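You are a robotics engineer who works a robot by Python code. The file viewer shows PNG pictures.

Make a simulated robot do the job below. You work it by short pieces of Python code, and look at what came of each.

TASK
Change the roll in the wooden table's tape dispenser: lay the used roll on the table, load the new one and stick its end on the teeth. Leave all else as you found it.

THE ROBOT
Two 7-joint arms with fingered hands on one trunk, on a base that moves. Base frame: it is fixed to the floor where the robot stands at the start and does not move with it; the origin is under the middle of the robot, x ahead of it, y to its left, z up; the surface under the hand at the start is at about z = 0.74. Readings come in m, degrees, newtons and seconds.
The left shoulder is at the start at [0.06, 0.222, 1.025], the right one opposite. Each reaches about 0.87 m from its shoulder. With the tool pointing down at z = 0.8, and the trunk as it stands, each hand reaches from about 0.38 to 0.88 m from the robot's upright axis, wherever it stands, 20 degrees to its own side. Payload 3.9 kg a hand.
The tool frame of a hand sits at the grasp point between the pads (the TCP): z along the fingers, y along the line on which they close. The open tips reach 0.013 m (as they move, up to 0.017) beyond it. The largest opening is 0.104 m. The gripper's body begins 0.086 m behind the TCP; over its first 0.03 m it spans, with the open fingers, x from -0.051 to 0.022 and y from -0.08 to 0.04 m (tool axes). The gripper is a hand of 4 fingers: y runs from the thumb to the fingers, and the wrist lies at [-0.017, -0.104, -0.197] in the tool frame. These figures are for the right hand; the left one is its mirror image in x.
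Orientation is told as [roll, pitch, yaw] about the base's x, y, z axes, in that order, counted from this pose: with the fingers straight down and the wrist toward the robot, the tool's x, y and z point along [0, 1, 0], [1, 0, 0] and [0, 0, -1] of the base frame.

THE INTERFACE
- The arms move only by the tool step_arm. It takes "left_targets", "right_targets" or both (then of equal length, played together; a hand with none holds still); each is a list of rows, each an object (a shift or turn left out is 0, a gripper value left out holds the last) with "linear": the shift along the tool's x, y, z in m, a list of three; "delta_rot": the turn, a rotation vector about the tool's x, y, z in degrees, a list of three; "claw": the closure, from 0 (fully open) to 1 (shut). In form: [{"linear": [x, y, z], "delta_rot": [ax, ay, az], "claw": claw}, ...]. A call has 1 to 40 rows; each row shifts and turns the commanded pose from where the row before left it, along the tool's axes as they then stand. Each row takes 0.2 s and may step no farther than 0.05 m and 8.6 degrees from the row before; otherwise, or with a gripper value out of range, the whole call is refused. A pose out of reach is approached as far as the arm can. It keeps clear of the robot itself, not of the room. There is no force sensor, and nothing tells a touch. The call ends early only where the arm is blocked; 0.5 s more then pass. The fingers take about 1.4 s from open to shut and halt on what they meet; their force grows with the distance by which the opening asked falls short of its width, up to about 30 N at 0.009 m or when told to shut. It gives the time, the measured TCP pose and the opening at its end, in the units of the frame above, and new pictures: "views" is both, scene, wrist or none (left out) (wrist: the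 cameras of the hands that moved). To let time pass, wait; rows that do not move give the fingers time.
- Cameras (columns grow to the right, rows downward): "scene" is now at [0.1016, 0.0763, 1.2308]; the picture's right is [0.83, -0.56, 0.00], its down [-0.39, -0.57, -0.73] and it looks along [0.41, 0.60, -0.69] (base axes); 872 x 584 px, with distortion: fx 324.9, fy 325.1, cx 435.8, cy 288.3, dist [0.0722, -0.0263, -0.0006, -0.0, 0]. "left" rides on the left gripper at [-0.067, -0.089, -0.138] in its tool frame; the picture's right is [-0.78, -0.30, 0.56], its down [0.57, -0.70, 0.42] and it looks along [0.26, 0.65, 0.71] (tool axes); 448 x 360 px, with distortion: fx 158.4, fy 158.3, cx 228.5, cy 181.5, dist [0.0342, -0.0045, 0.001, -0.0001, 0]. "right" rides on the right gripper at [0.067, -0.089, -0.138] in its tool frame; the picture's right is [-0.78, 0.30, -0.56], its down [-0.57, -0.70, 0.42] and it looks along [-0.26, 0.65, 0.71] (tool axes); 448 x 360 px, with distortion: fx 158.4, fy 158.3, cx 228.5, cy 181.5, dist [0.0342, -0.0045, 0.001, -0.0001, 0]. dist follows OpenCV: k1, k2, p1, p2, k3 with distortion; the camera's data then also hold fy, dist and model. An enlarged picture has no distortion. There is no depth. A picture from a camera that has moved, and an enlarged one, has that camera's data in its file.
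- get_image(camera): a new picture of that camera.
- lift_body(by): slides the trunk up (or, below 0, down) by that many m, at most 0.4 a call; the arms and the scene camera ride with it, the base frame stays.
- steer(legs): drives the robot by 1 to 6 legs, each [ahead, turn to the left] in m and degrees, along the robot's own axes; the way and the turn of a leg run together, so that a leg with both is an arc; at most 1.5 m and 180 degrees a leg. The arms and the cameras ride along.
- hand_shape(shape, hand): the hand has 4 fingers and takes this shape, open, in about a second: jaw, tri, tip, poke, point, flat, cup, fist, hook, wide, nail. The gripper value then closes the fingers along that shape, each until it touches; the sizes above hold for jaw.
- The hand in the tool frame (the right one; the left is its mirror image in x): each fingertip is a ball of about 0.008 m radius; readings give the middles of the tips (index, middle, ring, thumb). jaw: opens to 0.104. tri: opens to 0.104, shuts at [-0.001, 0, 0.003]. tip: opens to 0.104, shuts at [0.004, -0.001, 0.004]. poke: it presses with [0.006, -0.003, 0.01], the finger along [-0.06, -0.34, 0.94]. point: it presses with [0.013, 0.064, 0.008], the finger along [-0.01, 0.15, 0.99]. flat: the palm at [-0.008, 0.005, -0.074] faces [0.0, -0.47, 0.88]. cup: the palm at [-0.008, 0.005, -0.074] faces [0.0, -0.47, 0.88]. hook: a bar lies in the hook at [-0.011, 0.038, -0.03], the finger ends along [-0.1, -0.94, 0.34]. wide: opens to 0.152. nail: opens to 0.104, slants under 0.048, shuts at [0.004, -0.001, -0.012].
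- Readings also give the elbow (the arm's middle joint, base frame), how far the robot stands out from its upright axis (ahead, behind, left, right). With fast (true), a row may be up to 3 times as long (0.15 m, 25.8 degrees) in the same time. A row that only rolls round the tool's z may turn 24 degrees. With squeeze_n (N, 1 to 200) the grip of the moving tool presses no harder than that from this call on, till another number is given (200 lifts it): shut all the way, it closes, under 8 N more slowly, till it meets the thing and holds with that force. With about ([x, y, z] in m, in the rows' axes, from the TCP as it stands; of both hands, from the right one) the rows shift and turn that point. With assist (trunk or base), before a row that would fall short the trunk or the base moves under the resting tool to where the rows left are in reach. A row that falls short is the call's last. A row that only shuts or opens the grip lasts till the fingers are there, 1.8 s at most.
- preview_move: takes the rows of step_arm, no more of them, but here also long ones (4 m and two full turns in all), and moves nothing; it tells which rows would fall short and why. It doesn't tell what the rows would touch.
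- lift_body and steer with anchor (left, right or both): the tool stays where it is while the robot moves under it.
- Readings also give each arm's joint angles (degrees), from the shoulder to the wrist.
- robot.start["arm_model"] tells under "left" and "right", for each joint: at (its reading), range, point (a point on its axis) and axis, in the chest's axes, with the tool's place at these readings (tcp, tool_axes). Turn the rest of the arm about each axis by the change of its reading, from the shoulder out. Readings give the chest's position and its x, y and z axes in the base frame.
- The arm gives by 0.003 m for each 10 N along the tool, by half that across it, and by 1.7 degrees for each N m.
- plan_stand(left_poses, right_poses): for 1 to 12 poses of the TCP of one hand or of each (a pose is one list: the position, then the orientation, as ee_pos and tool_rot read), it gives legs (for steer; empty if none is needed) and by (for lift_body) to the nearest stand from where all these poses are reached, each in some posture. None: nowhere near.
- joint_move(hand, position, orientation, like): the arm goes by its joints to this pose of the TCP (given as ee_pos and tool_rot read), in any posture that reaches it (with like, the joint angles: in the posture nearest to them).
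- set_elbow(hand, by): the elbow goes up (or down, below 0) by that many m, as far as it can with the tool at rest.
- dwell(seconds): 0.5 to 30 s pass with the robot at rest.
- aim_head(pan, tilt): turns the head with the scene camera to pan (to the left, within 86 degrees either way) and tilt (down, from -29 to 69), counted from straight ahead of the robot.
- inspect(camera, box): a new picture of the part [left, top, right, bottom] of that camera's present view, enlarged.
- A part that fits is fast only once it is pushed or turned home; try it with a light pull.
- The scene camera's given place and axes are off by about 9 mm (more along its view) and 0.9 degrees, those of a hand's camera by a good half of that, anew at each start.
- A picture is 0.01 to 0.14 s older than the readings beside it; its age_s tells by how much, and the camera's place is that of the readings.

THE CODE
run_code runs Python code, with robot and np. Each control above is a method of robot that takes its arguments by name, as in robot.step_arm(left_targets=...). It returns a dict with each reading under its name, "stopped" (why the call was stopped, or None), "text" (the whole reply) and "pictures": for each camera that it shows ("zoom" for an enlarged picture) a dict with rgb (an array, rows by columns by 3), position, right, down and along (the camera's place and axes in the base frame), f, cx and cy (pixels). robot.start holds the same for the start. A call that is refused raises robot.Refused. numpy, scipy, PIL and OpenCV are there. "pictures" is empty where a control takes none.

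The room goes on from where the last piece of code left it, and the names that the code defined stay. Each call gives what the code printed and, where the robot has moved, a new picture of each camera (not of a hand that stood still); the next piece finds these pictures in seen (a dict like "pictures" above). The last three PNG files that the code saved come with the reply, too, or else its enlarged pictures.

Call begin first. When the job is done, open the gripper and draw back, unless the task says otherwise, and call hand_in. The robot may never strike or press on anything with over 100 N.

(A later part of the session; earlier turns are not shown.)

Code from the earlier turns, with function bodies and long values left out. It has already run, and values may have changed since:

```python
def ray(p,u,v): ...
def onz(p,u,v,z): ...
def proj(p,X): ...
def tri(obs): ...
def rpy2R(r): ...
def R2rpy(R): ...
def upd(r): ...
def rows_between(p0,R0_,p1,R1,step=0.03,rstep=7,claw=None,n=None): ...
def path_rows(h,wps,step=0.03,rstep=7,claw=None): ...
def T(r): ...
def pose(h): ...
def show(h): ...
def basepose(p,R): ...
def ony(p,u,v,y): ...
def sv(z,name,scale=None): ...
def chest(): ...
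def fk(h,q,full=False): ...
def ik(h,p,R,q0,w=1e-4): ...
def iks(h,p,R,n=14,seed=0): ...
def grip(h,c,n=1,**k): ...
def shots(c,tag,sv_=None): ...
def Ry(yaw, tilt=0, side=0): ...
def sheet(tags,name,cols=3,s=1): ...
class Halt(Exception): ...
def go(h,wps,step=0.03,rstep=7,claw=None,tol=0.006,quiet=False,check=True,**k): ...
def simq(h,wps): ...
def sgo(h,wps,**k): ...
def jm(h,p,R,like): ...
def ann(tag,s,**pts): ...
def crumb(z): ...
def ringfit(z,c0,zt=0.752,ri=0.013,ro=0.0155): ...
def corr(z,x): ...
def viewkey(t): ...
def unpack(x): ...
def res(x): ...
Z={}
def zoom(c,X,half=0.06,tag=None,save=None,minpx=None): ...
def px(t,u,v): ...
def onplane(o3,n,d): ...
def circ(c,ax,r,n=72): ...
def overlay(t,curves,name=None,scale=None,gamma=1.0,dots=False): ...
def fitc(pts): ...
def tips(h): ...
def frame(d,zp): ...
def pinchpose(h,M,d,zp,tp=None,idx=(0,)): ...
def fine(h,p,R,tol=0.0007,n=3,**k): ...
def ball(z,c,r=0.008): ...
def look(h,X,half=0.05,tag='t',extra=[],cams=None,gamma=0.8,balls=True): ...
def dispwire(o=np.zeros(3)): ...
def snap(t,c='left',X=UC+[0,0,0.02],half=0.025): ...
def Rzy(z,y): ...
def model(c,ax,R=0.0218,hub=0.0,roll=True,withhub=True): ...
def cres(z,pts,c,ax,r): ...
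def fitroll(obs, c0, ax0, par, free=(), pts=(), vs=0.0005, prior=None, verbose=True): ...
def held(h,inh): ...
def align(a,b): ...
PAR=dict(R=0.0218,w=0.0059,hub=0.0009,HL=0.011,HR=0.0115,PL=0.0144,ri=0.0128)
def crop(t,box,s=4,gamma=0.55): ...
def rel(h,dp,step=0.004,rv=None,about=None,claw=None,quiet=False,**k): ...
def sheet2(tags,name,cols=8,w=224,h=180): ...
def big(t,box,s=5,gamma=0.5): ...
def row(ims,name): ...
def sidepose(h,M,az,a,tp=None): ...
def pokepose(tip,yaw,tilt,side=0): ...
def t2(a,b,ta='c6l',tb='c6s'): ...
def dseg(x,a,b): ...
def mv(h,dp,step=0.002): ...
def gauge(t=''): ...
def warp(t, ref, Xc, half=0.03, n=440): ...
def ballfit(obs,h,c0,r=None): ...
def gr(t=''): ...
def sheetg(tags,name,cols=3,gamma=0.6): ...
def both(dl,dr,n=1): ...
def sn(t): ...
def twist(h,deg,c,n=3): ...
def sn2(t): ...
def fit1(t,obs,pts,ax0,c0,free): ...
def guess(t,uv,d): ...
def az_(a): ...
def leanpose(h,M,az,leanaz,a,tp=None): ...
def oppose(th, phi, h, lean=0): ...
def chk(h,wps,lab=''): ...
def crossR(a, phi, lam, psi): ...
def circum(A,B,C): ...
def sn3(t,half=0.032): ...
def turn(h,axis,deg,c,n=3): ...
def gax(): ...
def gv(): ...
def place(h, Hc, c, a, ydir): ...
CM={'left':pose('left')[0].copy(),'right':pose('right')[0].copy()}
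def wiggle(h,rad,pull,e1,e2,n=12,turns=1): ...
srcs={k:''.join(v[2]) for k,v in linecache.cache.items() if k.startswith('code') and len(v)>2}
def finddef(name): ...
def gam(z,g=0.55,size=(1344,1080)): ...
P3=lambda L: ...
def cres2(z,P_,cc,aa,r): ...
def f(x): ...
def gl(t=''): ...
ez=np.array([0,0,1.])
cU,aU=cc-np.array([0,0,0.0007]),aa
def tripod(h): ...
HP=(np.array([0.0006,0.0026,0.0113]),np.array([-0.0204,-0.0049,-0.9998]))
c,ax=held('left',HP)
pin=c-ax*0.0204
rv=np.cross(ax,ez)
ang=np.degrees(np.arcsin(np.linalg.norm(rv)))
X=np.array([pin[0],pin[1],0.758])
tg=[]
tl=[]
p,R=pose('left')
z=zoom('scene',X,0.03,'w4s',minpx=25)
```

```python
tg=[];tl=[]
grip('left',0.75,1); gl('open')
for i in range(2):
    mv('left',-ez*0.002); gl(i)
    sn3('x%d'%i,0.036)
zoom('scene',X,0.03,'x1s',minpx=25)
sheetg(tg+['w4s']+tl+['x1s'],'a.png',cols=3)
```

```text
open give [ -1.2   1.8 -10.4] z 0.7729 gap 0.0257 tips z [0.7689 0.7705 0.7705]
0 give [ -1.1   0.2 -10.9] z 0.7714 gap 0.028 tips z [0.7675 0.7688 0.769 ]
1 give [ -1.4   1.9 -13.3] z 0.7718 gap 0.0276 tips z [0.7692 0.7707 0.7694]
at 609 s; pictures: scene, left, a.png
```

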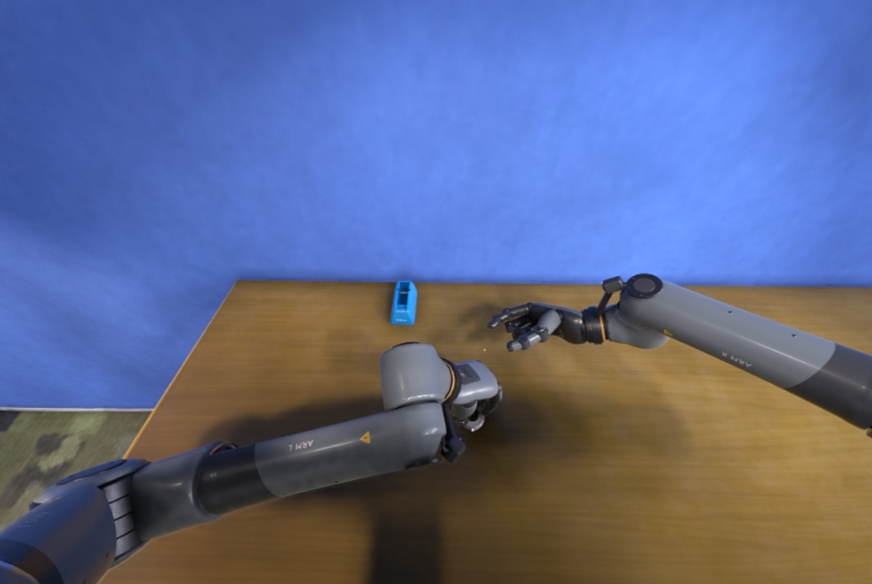

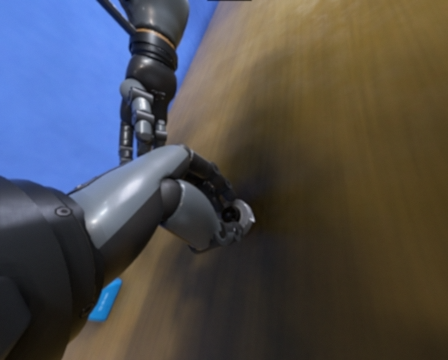

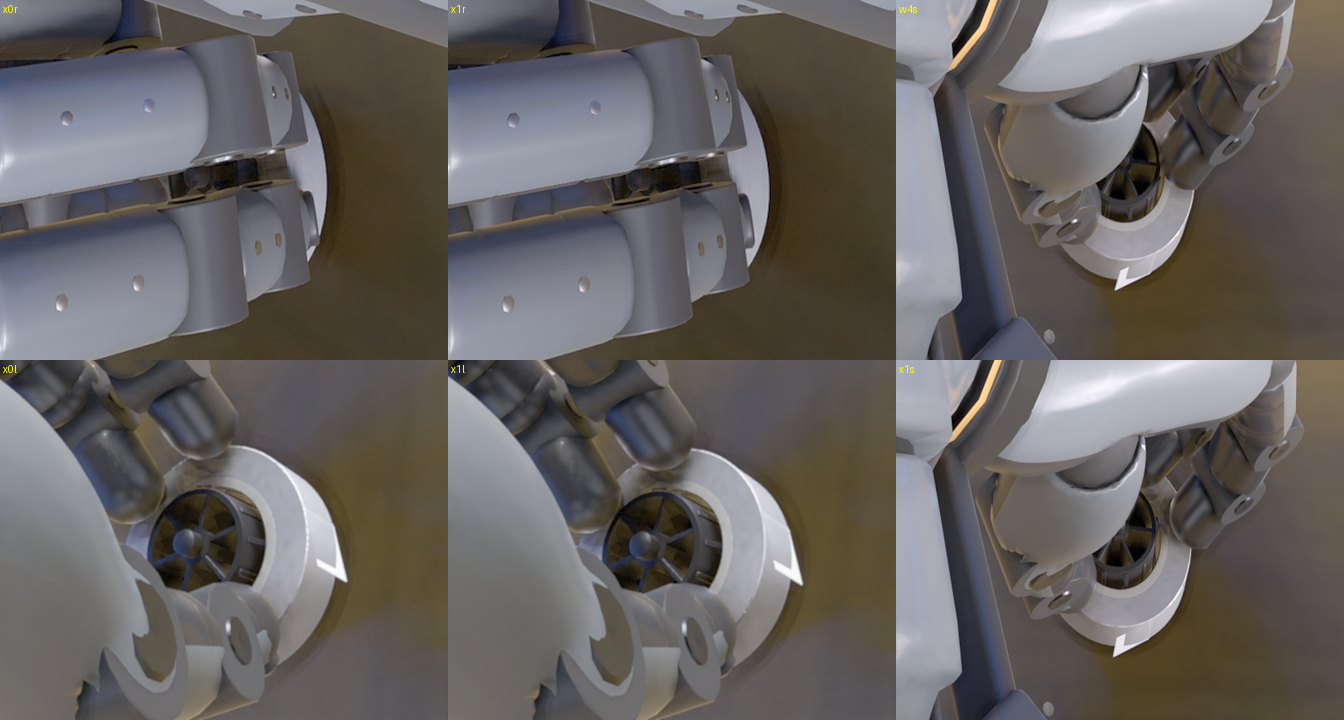

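```python
tg=[];tl=[]
grip('left',0.782,1); gl('close')
p,R=pose('left'); ty=R[:,1].copy(); ty[2]=0; ty/=np.linalg.norm(ty); tx=np.cross(ty,-ez)
mv('left',-np.array([1,1,0])*(CM['left']-p)*0.7); gl('relax')
for dd in (0.002,-0.004,0.004,-0.002):
    mv('left',ty*dd,step=0.001); gl(dd)
sn3('y0',0.036); zoom('scene',X,0.03,'y0s',minpx=25)
sheetg(['x1r','x1l','x1s','y0r','y0l','y0s'],'a.png',cols=3)
```

```text
close give [ -1.3   2.1 -13.3] z 0.7718 gap 0.025 tips z [0.7692 0.7713 0.7696]
relax give [  0.9   1.2 -14.2] z 0.7727 gap 0.025 tips z [0.7701 0.7707 0.7695]
0.002 give [  0.6   0.6 -13.6] z 0.7721 gap 0.0244 tips z [0.7684 0.77   0.769 ]
-0.004 give [ -1.8   2.7 -14.4] z 0.7729 gap 0.0255 tips z [0.7693 0.7726 0.7708]
0.004 give [  0.5   1.4 -13.1] z 0.7716 gap 0.0251 tips z [0.7686 0.7707 0.7694]
-0.002 give [ -0.6   2.8 -13.2] z 0.7717 gap 0.0253 tips z [0.769  0.7704 0.7695]
at 615 s; pictures: scene, a.png
```

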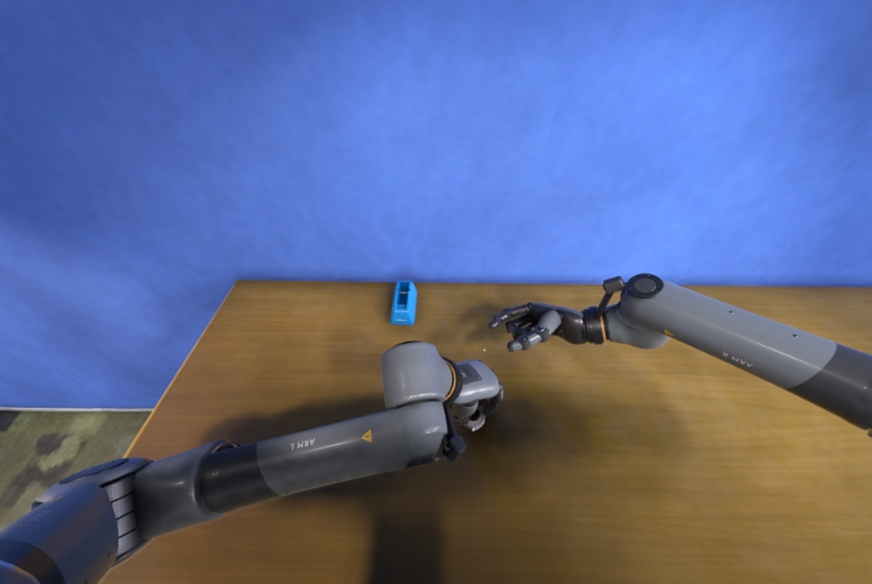

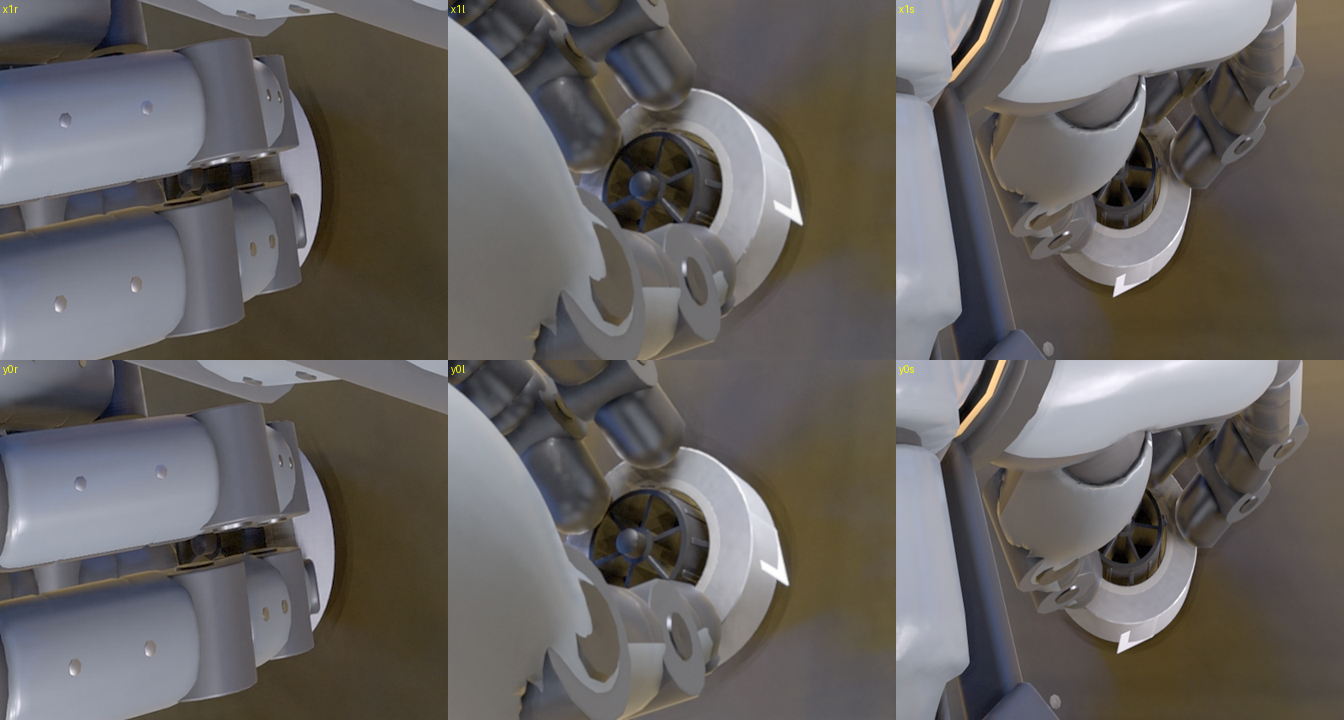

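```python
for i in range(5):
    mv('left',ez*0.002); gl(i)
print(list(Z.keys()))
```

```text
0 give [ -0.3   2.4 -11.3] z 0.7718 gap 0.0251 tips z [0.768  0.7704 0.7696]
1 give [ -0.8   1.4 -10.5] z 0.7730 gap 0.0251 tips z [0.7692 0.7712 0.7709]
2 give [-0.9  2.5 -8. ] z 0.7725 gap 0.025 tips z [0.7688 0.7706 0.7701]
3 give [-0.6  2.1 -6.1] z 0.7726 gap 0.025 tips z [0.7689 0.7704 0.7702]
4 give [ 0.4  0.9 -3.5] z 0.7720 gap 0.0251 tips z [0.7682 0.7697 0.7697]
['s_d0', 's_r0', 'r_d0', 'r_d1', 'r_d_0', 'r_r_0', 'r_c_0', 'r_d_1', 'r_d_2', 'r_d_3', 'r_d_4', 'r_d_5', 'r_c_5', 'r_d_6', 'r_r_6', 'r_c_6', 'r_d_7', 'r_r_7', 'r_c_7', 'r_d_8', 'r_r_8', 'r_c_8', 'r_d_9', 'r_r_9', 'r_c_9', 'r_d_10', 'r_r_10', 'r_c_10', 'r_d_11', 'r_r_11', 'r_c_11', 'r_d_12', 'r_r_12', 'r_c_12', 'r_d_13', 'r_r_13', 'r_c_13', 'r_d_14', 'r_r_14', 'r_c_14', 'r_d_15', 'r_r_15', 'r_c_15', 'l_d_0', 'l_r_0', 'l_c_0', 'l_d_1', 'l_r_1', 'l_c_1', 'l_d_2', 'l_r_2', 'l_c_2', 'l_d_3', 'l_d_4', 'l_r_4', 'l_c_4', 'l_d_5', 'l_r_5', 'l_c_5', 'l_d_6', 'l_r_6', 'l_c_6', 'l_r_7', 'l_c_7', 'l_d_8', 'l_r_8', 'l_c_8', 's_d_0', 's_r_0', 's_c_0', 's_d_1', 's_r_1', 's_c_1', 's_d_2', 's_r_2', 's_c_2', 's_d_3', 's_r_3', 's_c_3', 's_wall', 's_full', 't_l', 't_s', 't_r', 'g0_r', 'g0_l', 'g0_s', 'k0', 'k1', 'k2', 'k3', 'k4', 'k5', 'u1l', 'u1s', 'u1r', 'h1_l', 'h1_r', 'h1_s', 'h2_l', 'h2_r', 'h2_s', 'h3_l', 'h3_r', 'h3_s', 'h4_l', 'h4_r', 'h4_s', 'p0_l', 'p0_r', 'p0_s', 'p1_l', 'p1_r', 'p1_s', 'q0', 'q0s', 'q1', 'q1s', 'q2', 'q2s', 'q3', 'q3s', 'q4', 'q4s', 'q5', 'q5s', 'v1r', 'v1s', 'w0_r', 'w0_l', 'w0_s', 'w1_r', 'w1_l', 'w2_r', 'w2_l', 'w2_s', 'w3_r', 'w3_l', 'w3_s', 'e0', 'e1', 'e2', 'e3', 'e4', 'e5', 'e6', 'e7', 'w4_r', 'w4_l', 'w4_s', 'y0r', 'y0l', 'y0s', 'w5_r', 'w5_l', 'w6_r', 'w6_l', 'w6_s', 'e8', 'y1r', 'y1l', 'y1s',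 'w7_r', 'w7_l', 'a0_r', 'a0_l', 'a0_s', 'a1_r', 'a1_l', 'a1_s', 'a2_r', 'a2_l', 'a2_s', 'b0', 'b1', 'a3_r', 'a3_l', 'a3_s', 'a4_r', 'a4_l', 'a4_s', 'a5_r', 'a5_l', 'a5_s', 'a6_r', 'a6_l', 'a6_s', 'a7l', 'a7r', 'a8l', 'a8r', 'a8s', 'b0_l', 'b0_s', 'b1l', 'b1r', 'b1s', 'c0_l', 'c0_r', 'c0_s', 'c1_l', 'c1_r', 'c1_s', 'c2r', 'c2l', 'c3r', 'c3l', 'c4_l', 'c4_r', 'c4_s', 'c5_l', 'c5_r', 'c5_s', 'c6l', 'c6s', 'c6r', 'c7l', 'c7r', 'c7s', 'd0', 'd1', 'd2', 'd3', 'd4', 'd5', 'c8l', 'c8r', 'c8s', 'c9r', 'f0l', 'f0r', 'f0s', 'f1l', 'f1r', 'g0', 'g1', 'g2', 'g3', 'g4', 'g5', 'g5l', 'g6l', 'g7l', 'g7r', 'h0r', 'h0l', 'h1r', 'h1l', 'h2r', 'h2l', 'h3r', 'h3l', 'i0r', 'i0l', 'i1r', 'i1l', 'i2r', 'i2l', 'i3r', 'i3l', 'j0r', 'j0l', 'j1r', 'j1l', 'j2r', 'j2l', 'j3r', 'j3l', 'k0l', 'k0r', 'k0s', 'k1l', 'k1r', 'k1s', 'k2l', 'k2s', 'l0r', 'l0l', 'l1r', 'l1l', 'l2r', 'l2l', 'l3r', 'l3l', 'l3s', 'm0r', 'm0l', 'm1r', 'm1l', 'm2r', 'm2l', 'm3s', 'n0l', 'n0s', 'n1l', 'n1r', 'n1s', 'o0r', 'o0l', 'o1r', 'o1l', 'o2r', 'o2l', 'o3r', 'o3l', 'p1r', 'p1l', 'p2r', 'p2l', 'p3r', 'p3l', 'r0s', 'r1_r', 'r1_l', 'r1_s', 'r2_r', 'r2_l', 'r3_r', 'r3_l', 's0r', 's1r', 's2r', 's3r', 't0r', 't1r', 't2r', 't3r', 't3l', 'u0r', 'u0l', 'v2l', 'v2r', 'v2s', 'v3_r', 'v3_l', 'v4_r', 'v4_l', 'v5r', 'v6l', 'v6r', 'v6s', 'v7_r', 'v7_l', 'v7_s', 'v8_r', 'v8_l', 'v8_s', 'w8r', 'w8l', 'w90r', 'w90l', 'w91r', 'w91l', 'w92r', 'w92l', 'x0r', 'x0l', 'x1r', 'x1l', 'x2r', 'x2l', 'y3r', 'y3l', 'y4r', 'y4l', 'y5r', 'y5l', 'y6r', 'y6l', 'z0r', 'z0l', 'z1r', 'z1l', 'z2r', 'z2l', 'z3r', 'z3l', 'A0r', 'A0l', 'A1r', 'A1l', 'A2r', 'A2l', 'A2s', 'A3r', 'A4r', 'A4s', 'A5l', 'A5r', 'A5s', 'A6_r', 'A6_s', 'A7r', 'A7l', 'A8r', 'A8l', 'A9r', 'A9l', 'B0r', 'B0l', 'B1r', 'B1l', 'p0r', 'p0l', 'p0s', 't0l', 't1l', 't2l', 't4r', 't4l', 't5r', 't5l', 's1',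 's1l', 's2', 's2l', 'u0_l', 'u0_r', 'u0_s', 'u2r', 'u2l', 'u3r', 'u3l', 'u4r', 'u4l', 'u5r', 'u5l', 'u6r', 'u6l', 'u7l', 'u7r', 'v1l', 'w1r', 'w1l', 'w3r', 'w3l', 'w4l', 'w4s', 'x1s']
at 617 s; pictures: scene
```

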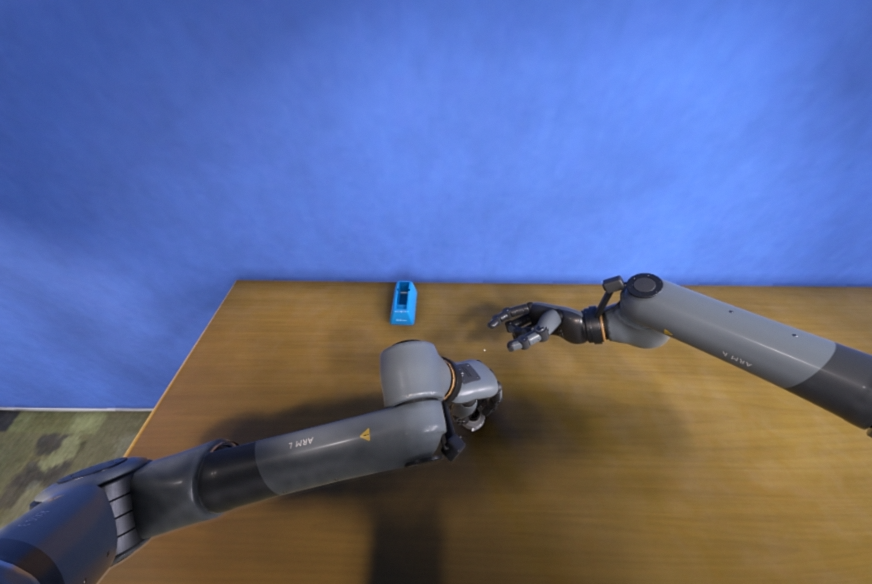

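```python
sheetg(['r_d_3','r_d_8','r_d_12','l_d_2','l_d_5','u1l','a7l','a8r','b1l','c6l','c7r','c8l'],'a.png',cols=4)
sheetg(['f0l','f1r','g0','g5','g7l','h0l','i3l','j3l','k0l','l3l','m2l','n1l'],'b.png',cols=4)
sheetg(['o3l','o3r','r1_l','s3r','t3l','v2s','v6l','w8r','w92l','z3r','A2l','A5r'],'c.png',cols=4)
```

```text
at 617 s; pictures: a.png, b.png, c.png
```

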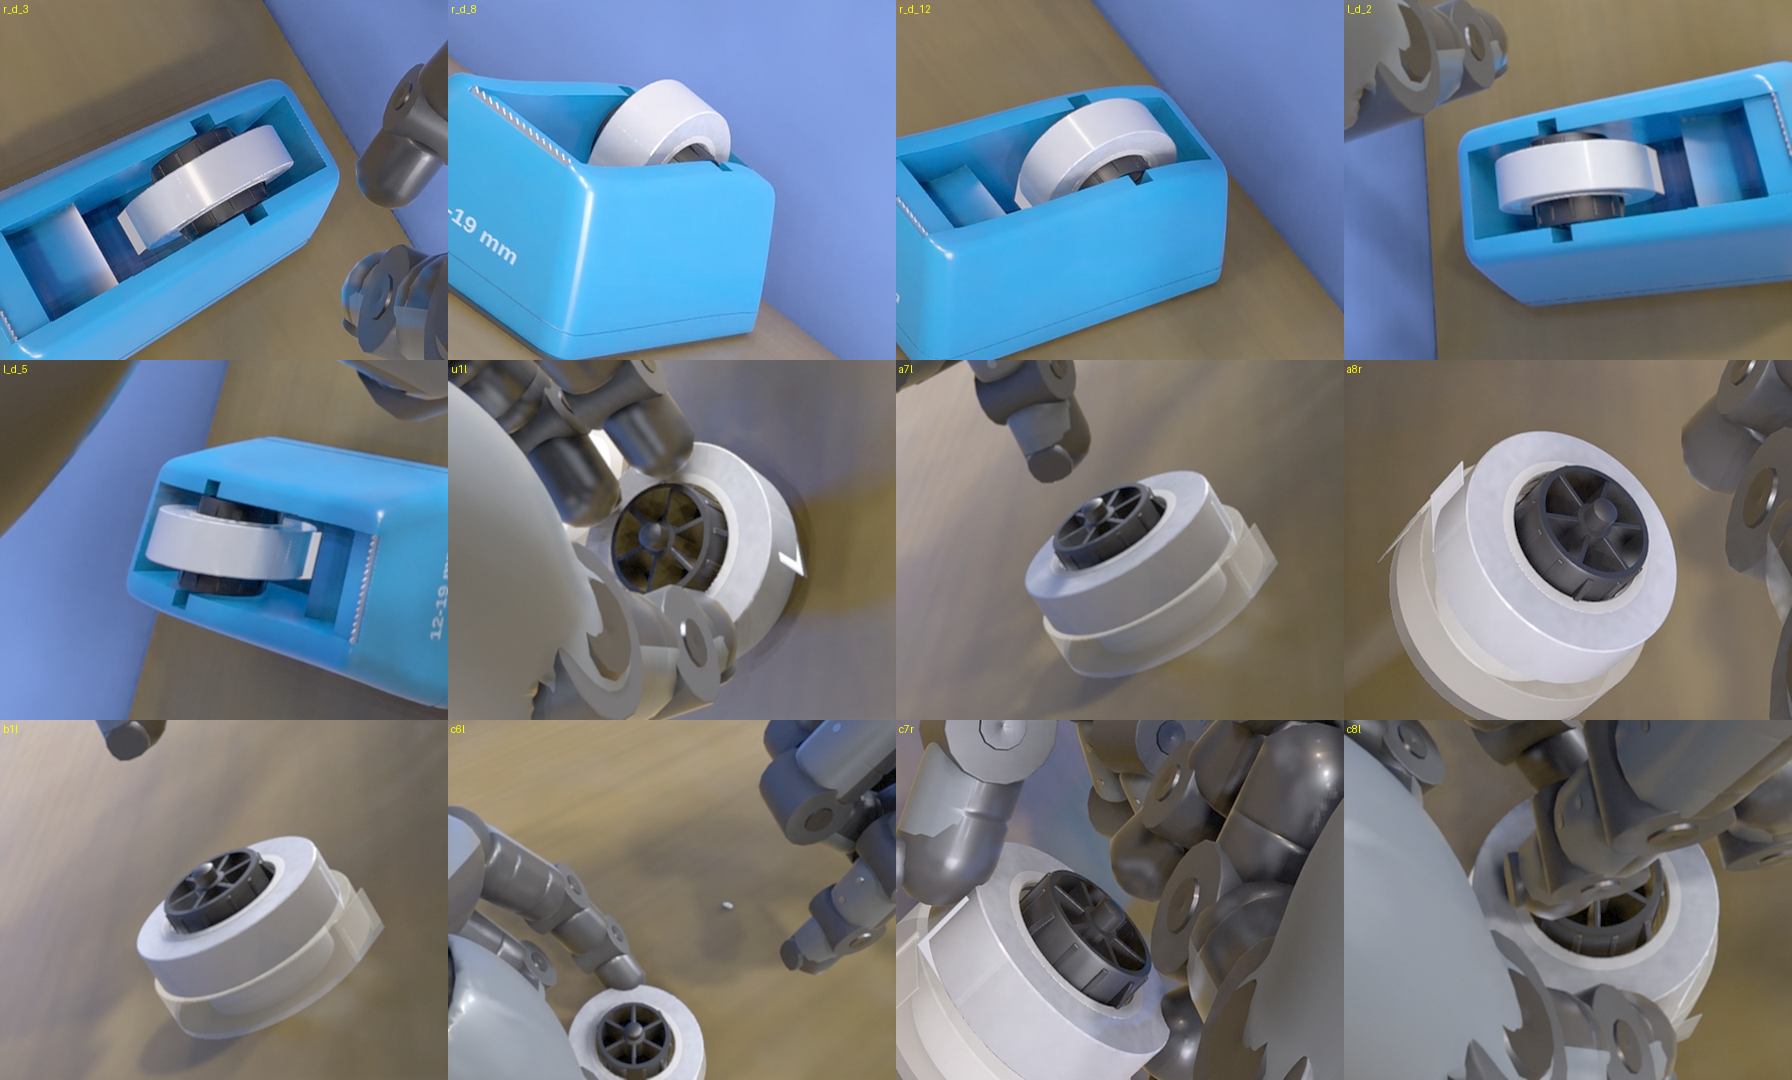

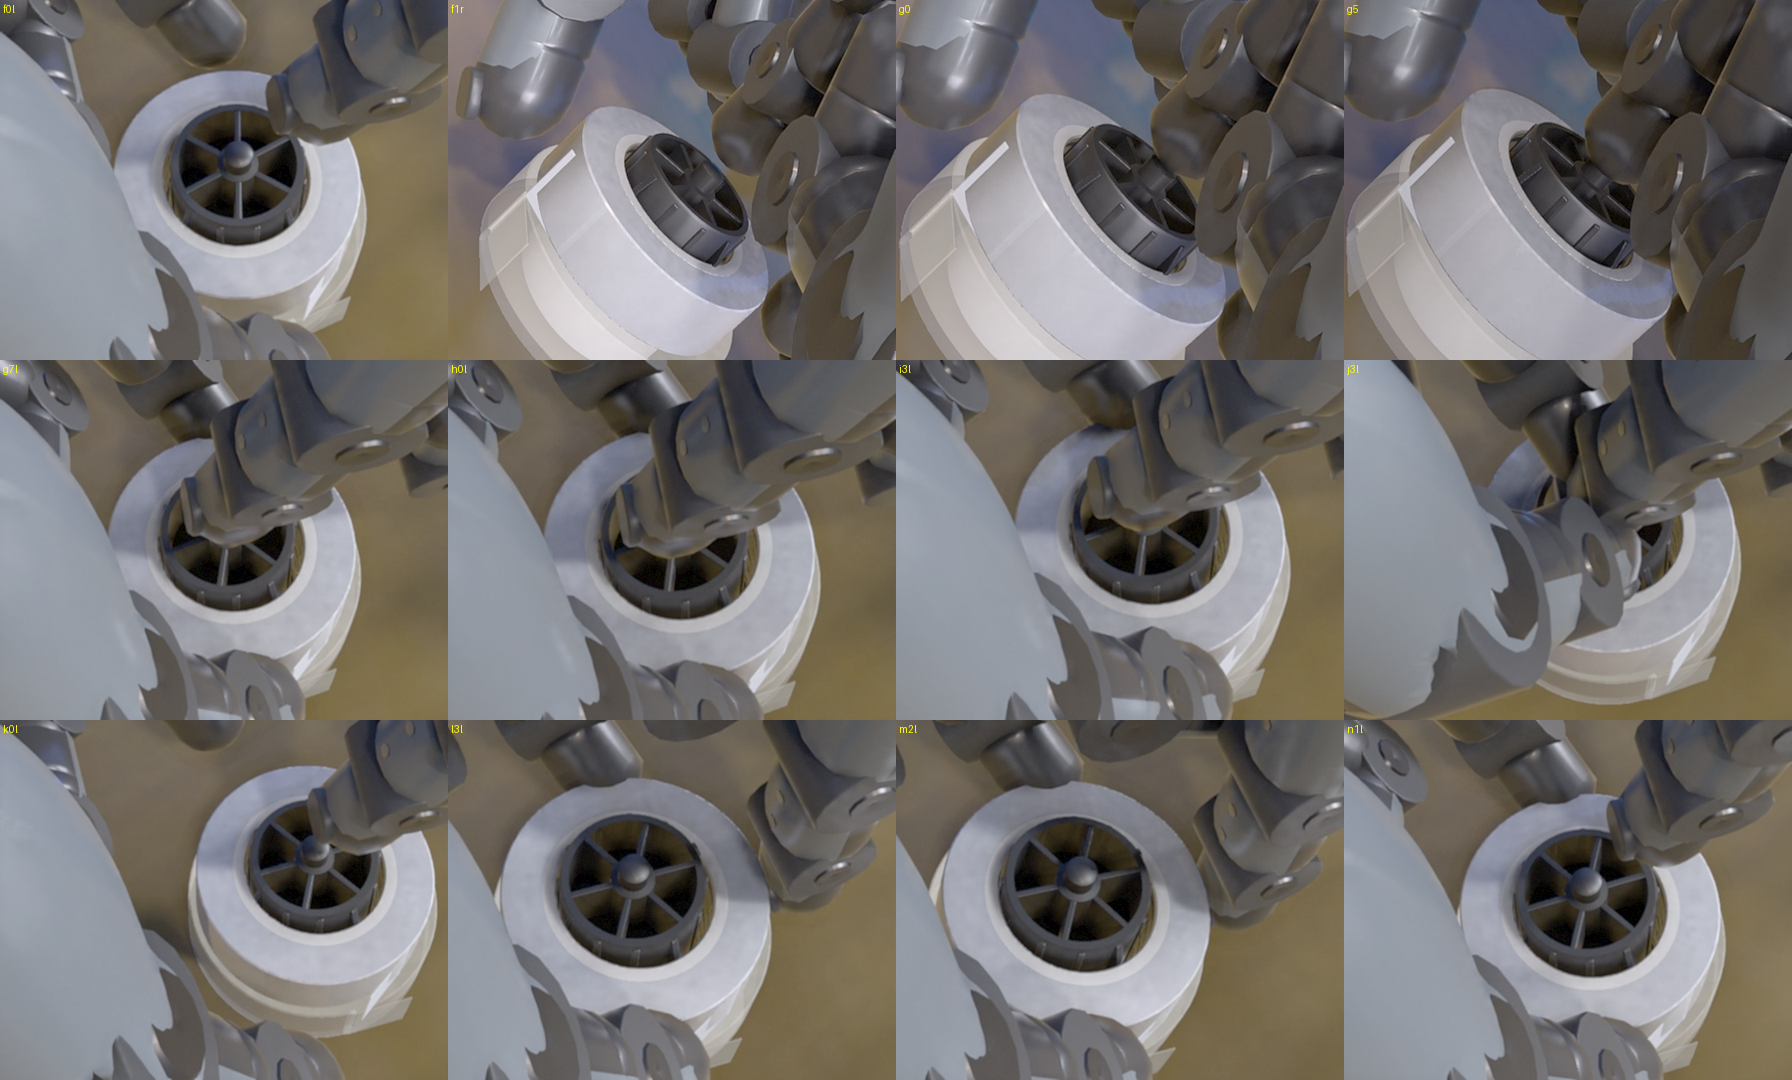

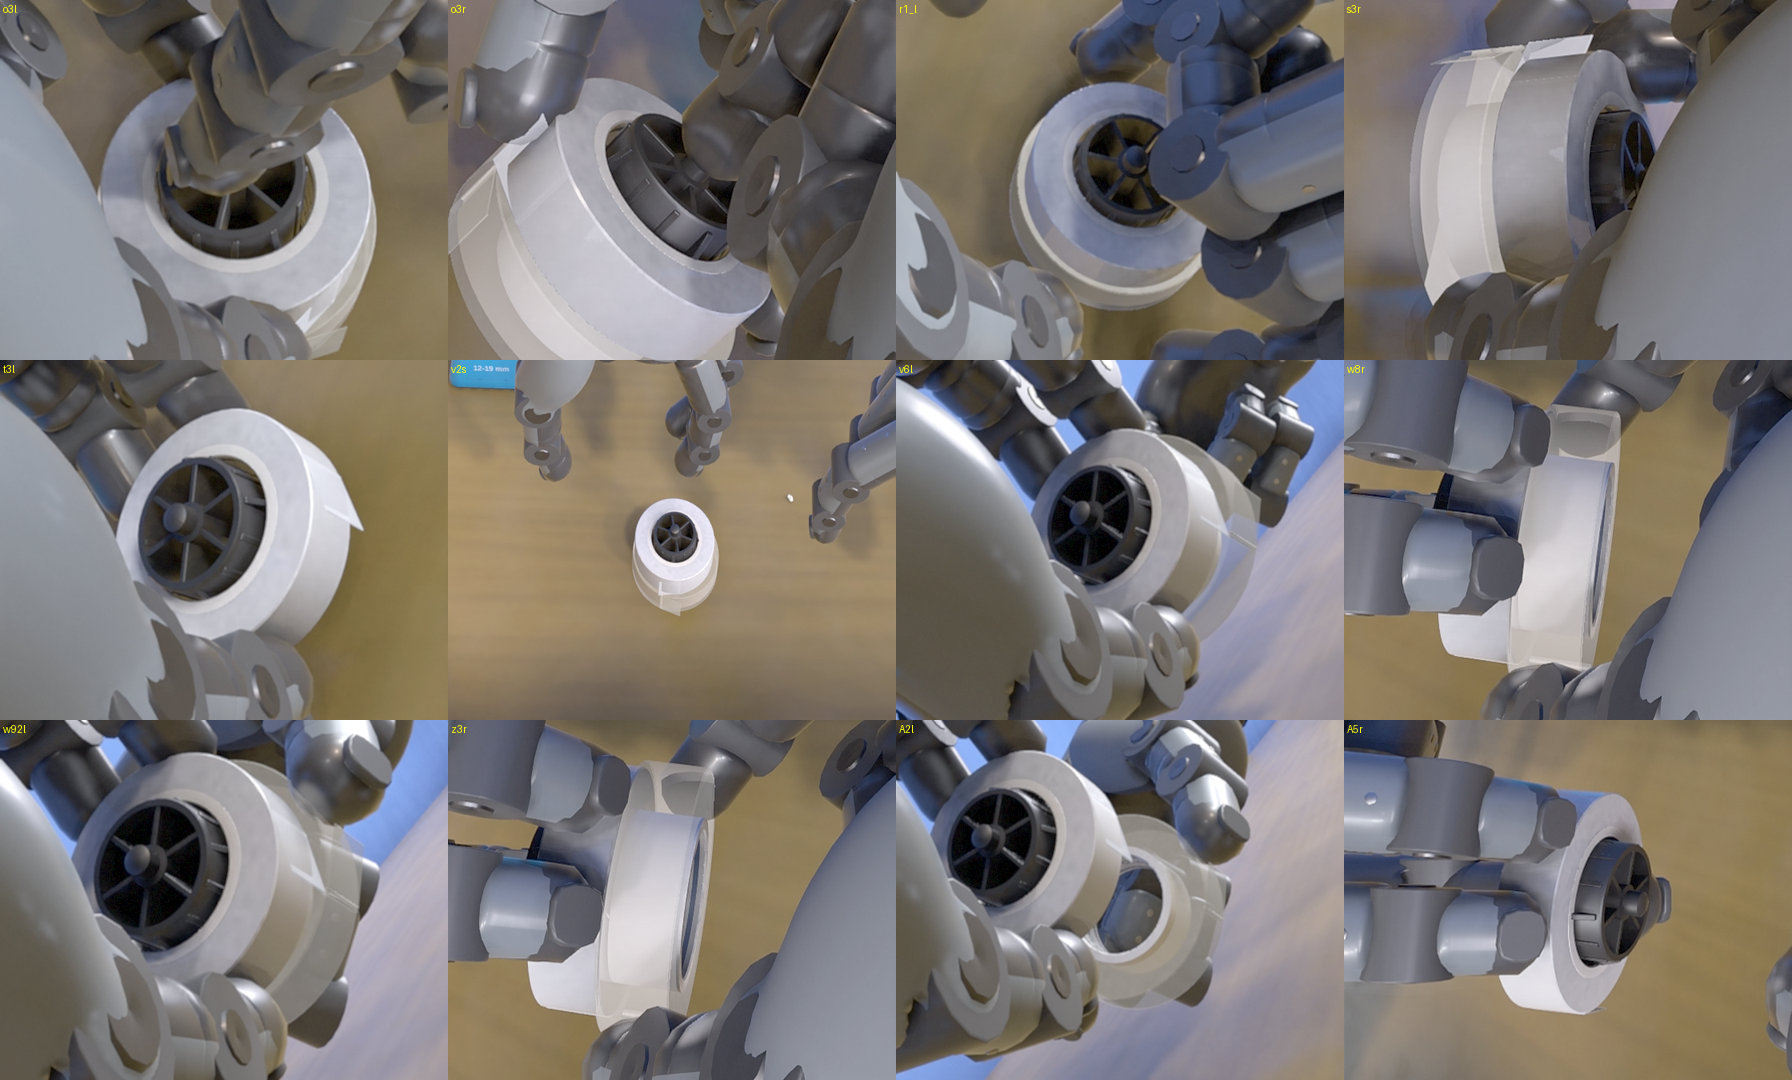

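```python
ks=sorted(srcs,key=lambda s:int(s[4:]))
z=zoom('left',X+[0,0,0.004],0.02,'y1l',minpx=22); gam(z,0.5).save('a.png')
z=zoom('scene',X+[0,0,0.003],0.018,'y1s',minpx=12); gam(z,0.5,(1308,876)).save('b.png')
```

```text
at 617 s; pictures: a.png, b.png
```

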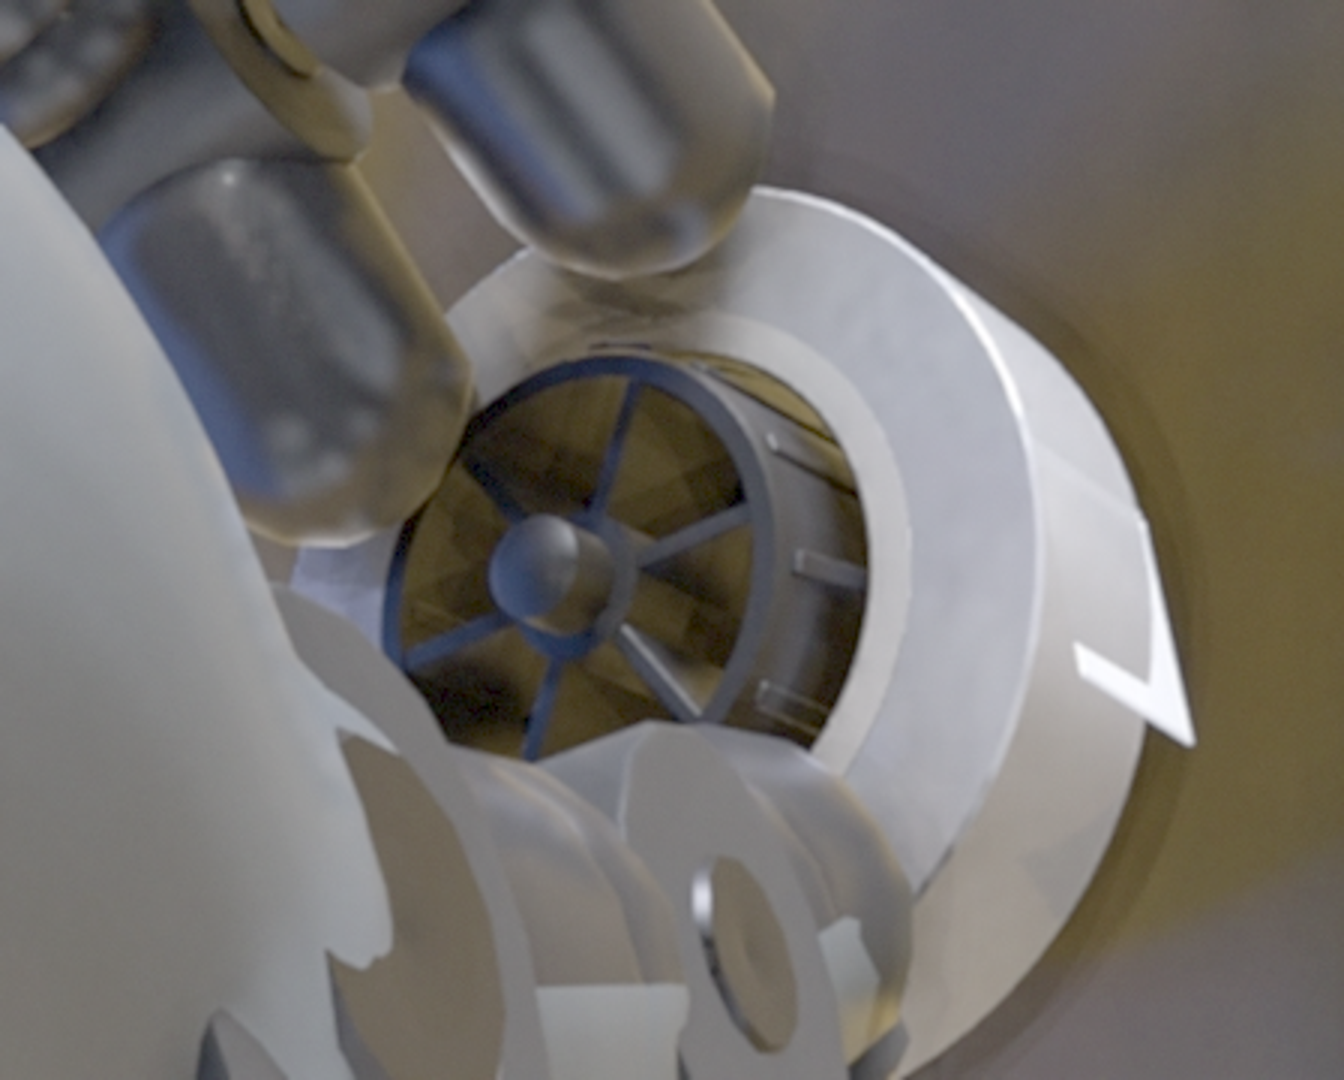

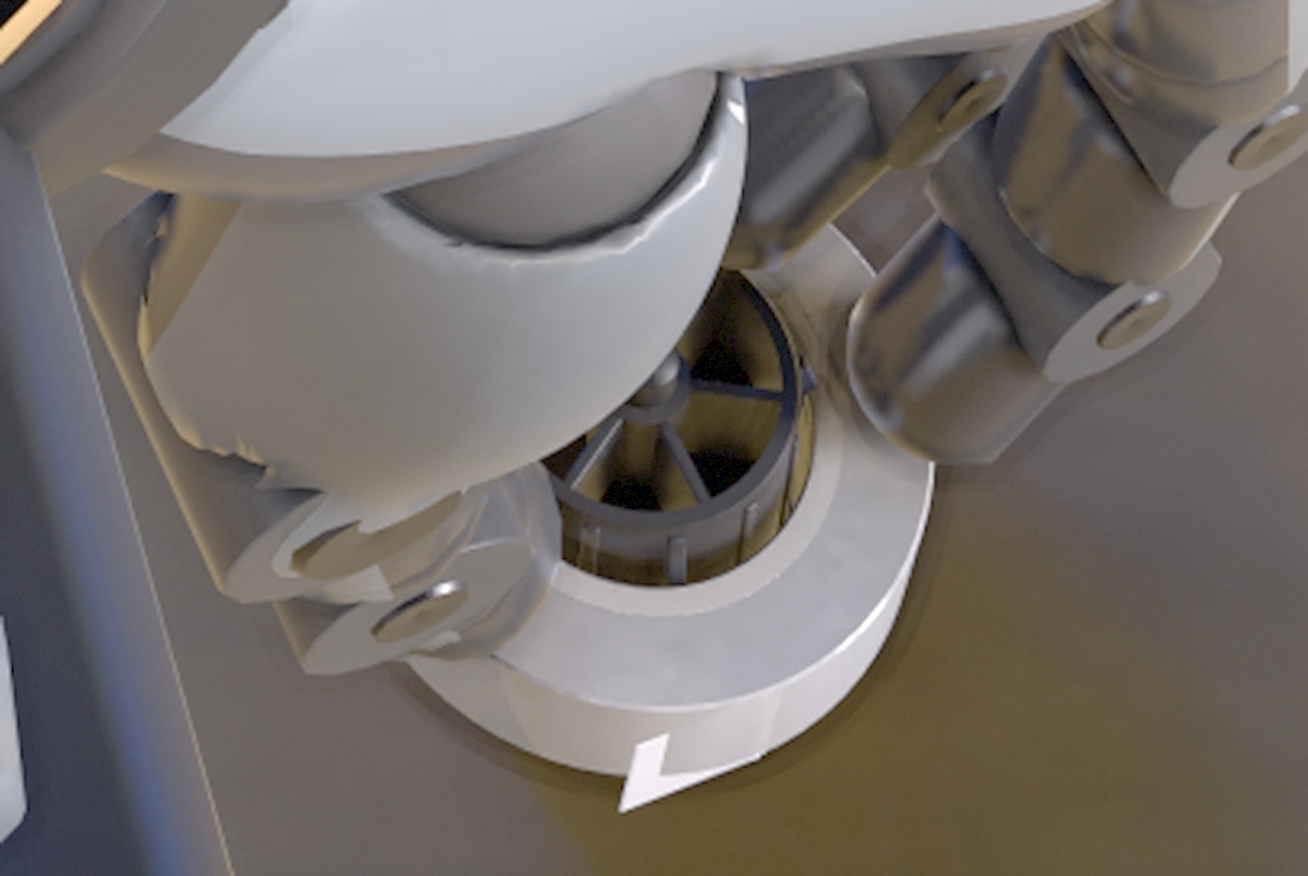

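```python
k=2/3
obs=[('y1l','w','R',P3([(757,187),(850,208),(930,265),(990,345),(1025,440),(1037,560),(1025,680),(990,785),(935,870),(520,255),(455,310)])),
('y1l','w','ri',P3([(680,353),(750,362),(810,405),(850,470),(868,550),(858,650),(835,715),(812,750)])),
('y1l','hub+HL','HR',P3([(385,600),(400,535),(470,420),(540,372),(620,356),(700,378),(755,445),(775,540),(765,630),(722,720)])),
('y1s','w','R',P3([(835,228),(875,275),(935,470),(915,560),(870,635),(790,690),(670,710),(560,690),(500,655)])),
('y1s','w','ri',P3([(557,560),(610,582),(670,586),(740,567),(790,520),(815,440)])),
('y1s','hub+HL','HR',P3([(745,275),(785,325),(803,400),(790,460),(745,505),(670,524),(600,515),(555,490)]))]
P_=dict(PAR); P_['hub']=0.0; P_['HR']=0.0113
cc,aa,pp=fitroll(obs,[0.525,0.011,0.7545],[0,0,1.],P_,free=('hub','HR'),pts=[('y1l','hub+PL',(533*k,567*k))])
tp=tips('left'); 
for t in tp[[0,1,3]]:
    w_=t-cc; print('r %.1f h %.1f az %.0f'%(np.linalg.norm(w_-aa*(w_@aa))*1e3,(w_@aa)*1e3,np.degrees(np.arctan2(w_[1],w_[0]))))
for t,nm in (('y1l','a.png'),('y1s','b.png')):
    overlay(t,model(cc,aa,0.0222,pp['hub'])+[(ball(Z[t],q),(255,255,0)) for q in tp[[0,1,3]]],nm,gamma=0.55)
```

```text
c [0.5277 0.0128 0.7535] ax [0.0484 0.0367 0.9982] {'hub': np.float64(0.89), 'HR': np.float64(11.45)} rms 1.45 sd [0.65 0.6  1.08 0.36 0.47 0.15 0.06] {'y1l': array([-0. ,  0.8,  0. ]), 'y1s': array([ 0. , -0.8, -0. ])}
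r 25.2 h 13.7 az -92
r 16.5 h 16.5 az -32
r 19.3 h 16.1 az 133
at 617 s; pictures: a.png, b.png
```

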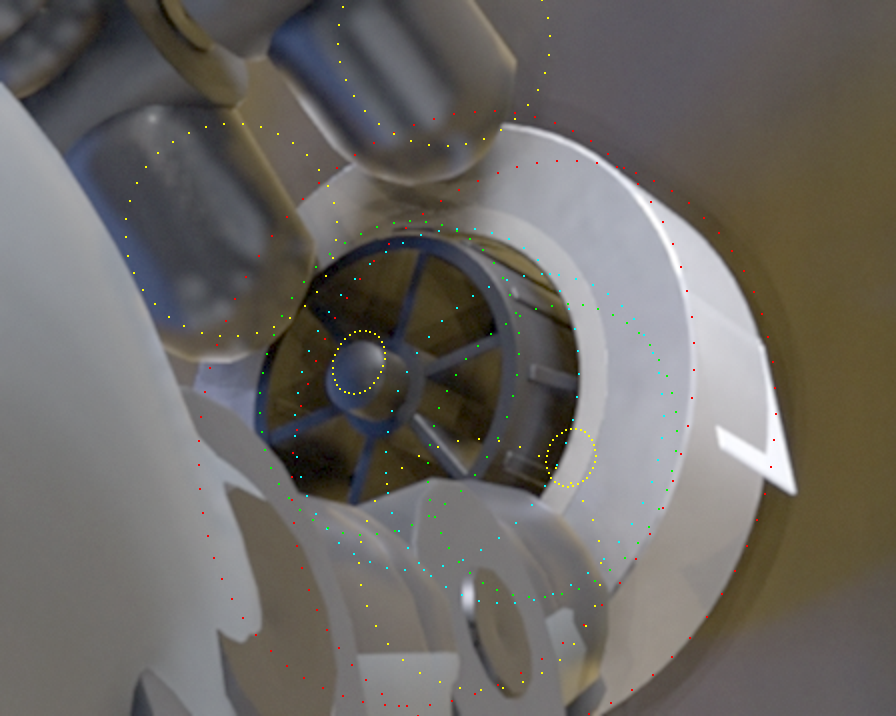

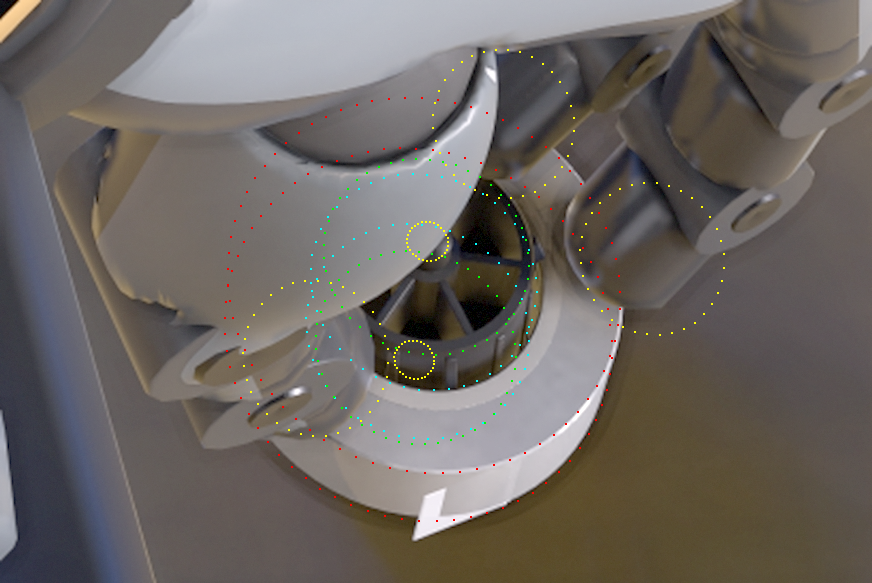

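```python
tg=[];tl=[]
p=pose('left')[0]; g=CM['left']-p
mv('left',[-g[0]*0.8,-g[1]*0.8,0.002]); gl()
grip('left',1.0,1,squeeze_n=4); gl('closed'); sn3('z0',0.03); zoom('scene',X,0.022,'z0s',minpx=15)
grip('left',0.748,1,squeeze_n=30); gl('opened'); sn3('z1',0.03); zoom('scene',X,0.022,'z1s',minpx=15)
sheetg(['z0r','z0l','z0s','z1r','z1l','z1s'],'a.png',cols=3)
```

```text
give [ 0.6  0.  -1.7] z 0.7722 gap 0.025 tips z [0.7683 0.7699 0.7699]
closed give [ 0.5  0.1 -2. ] z 0.7725 gap 0.0241 tips z [0.7686 0.7702 0.7691]
opened give [ 0.7  0.4 -2. ] z 0.7725 gap 0.0265 tips z [0.7686 0.7693 0.7706]
at 620 s; pictures: scene, a.png
```

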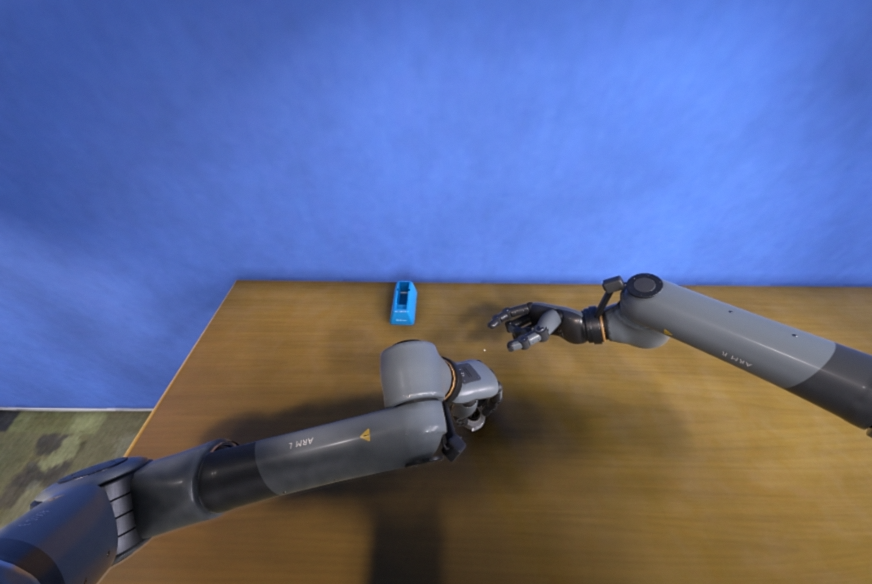

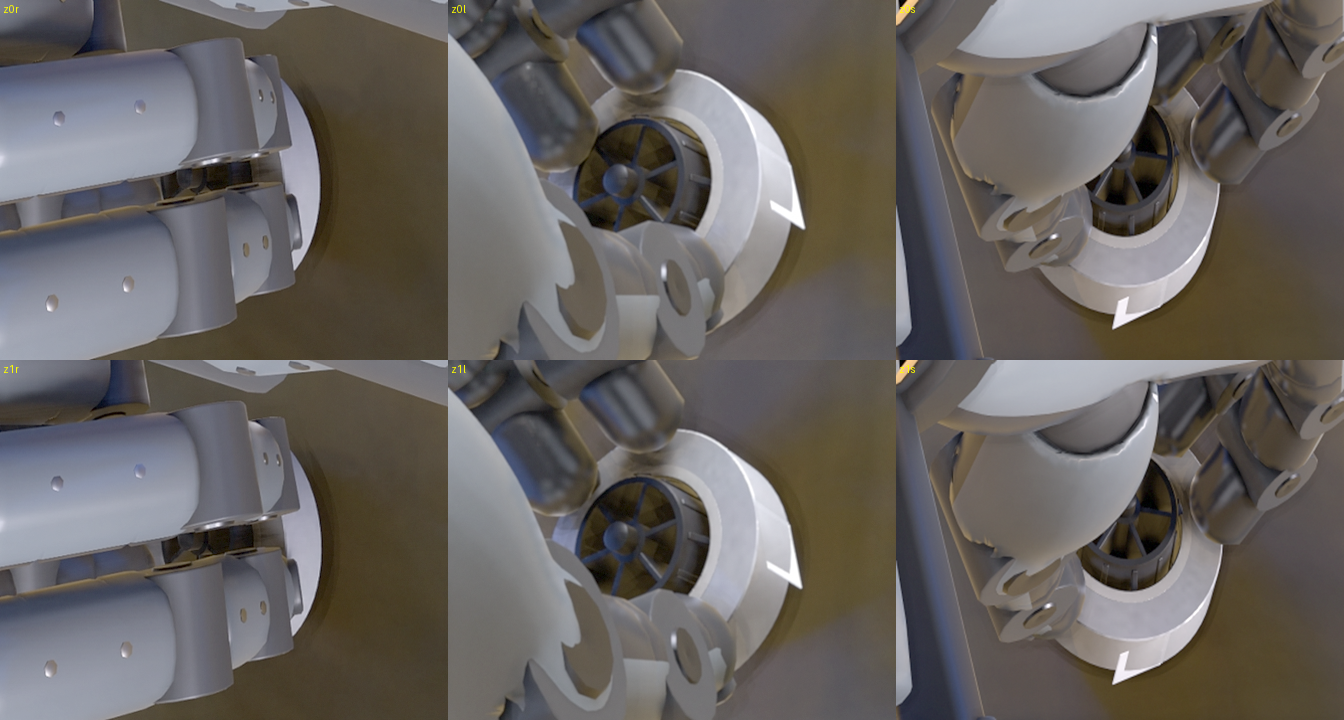

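```python
tg=[];tl=[]
grip('left',0.70,1,squeeze_n=30); mv('left',-ez*0.001); gl('opened'); sn3('z2',0.03); zoom('scene',X,0.022,'z2s',minpx=15)
grip('left',1.0,1,squeeze_n=5); gl('closed'); sn3('z3',0.03); zoom('scene',X,0.022,'z3s',minpx=15)
sheetg(['z2r','z2l','z2s','z3r','z3l','z3s'],'a.png',cols=3)
```

```text
opened give [-0.2  0.3 -0.5] z 0.7700 gap 0.031 tips z [0.7661 0.7661 0.7671]
closed give [ 0.   0.3 -0.6] z 0.7701 gap 0.0283 tips z [0.7654 0.7662 0.7676]
at 622 s; pictures: scene, left, a.png
```

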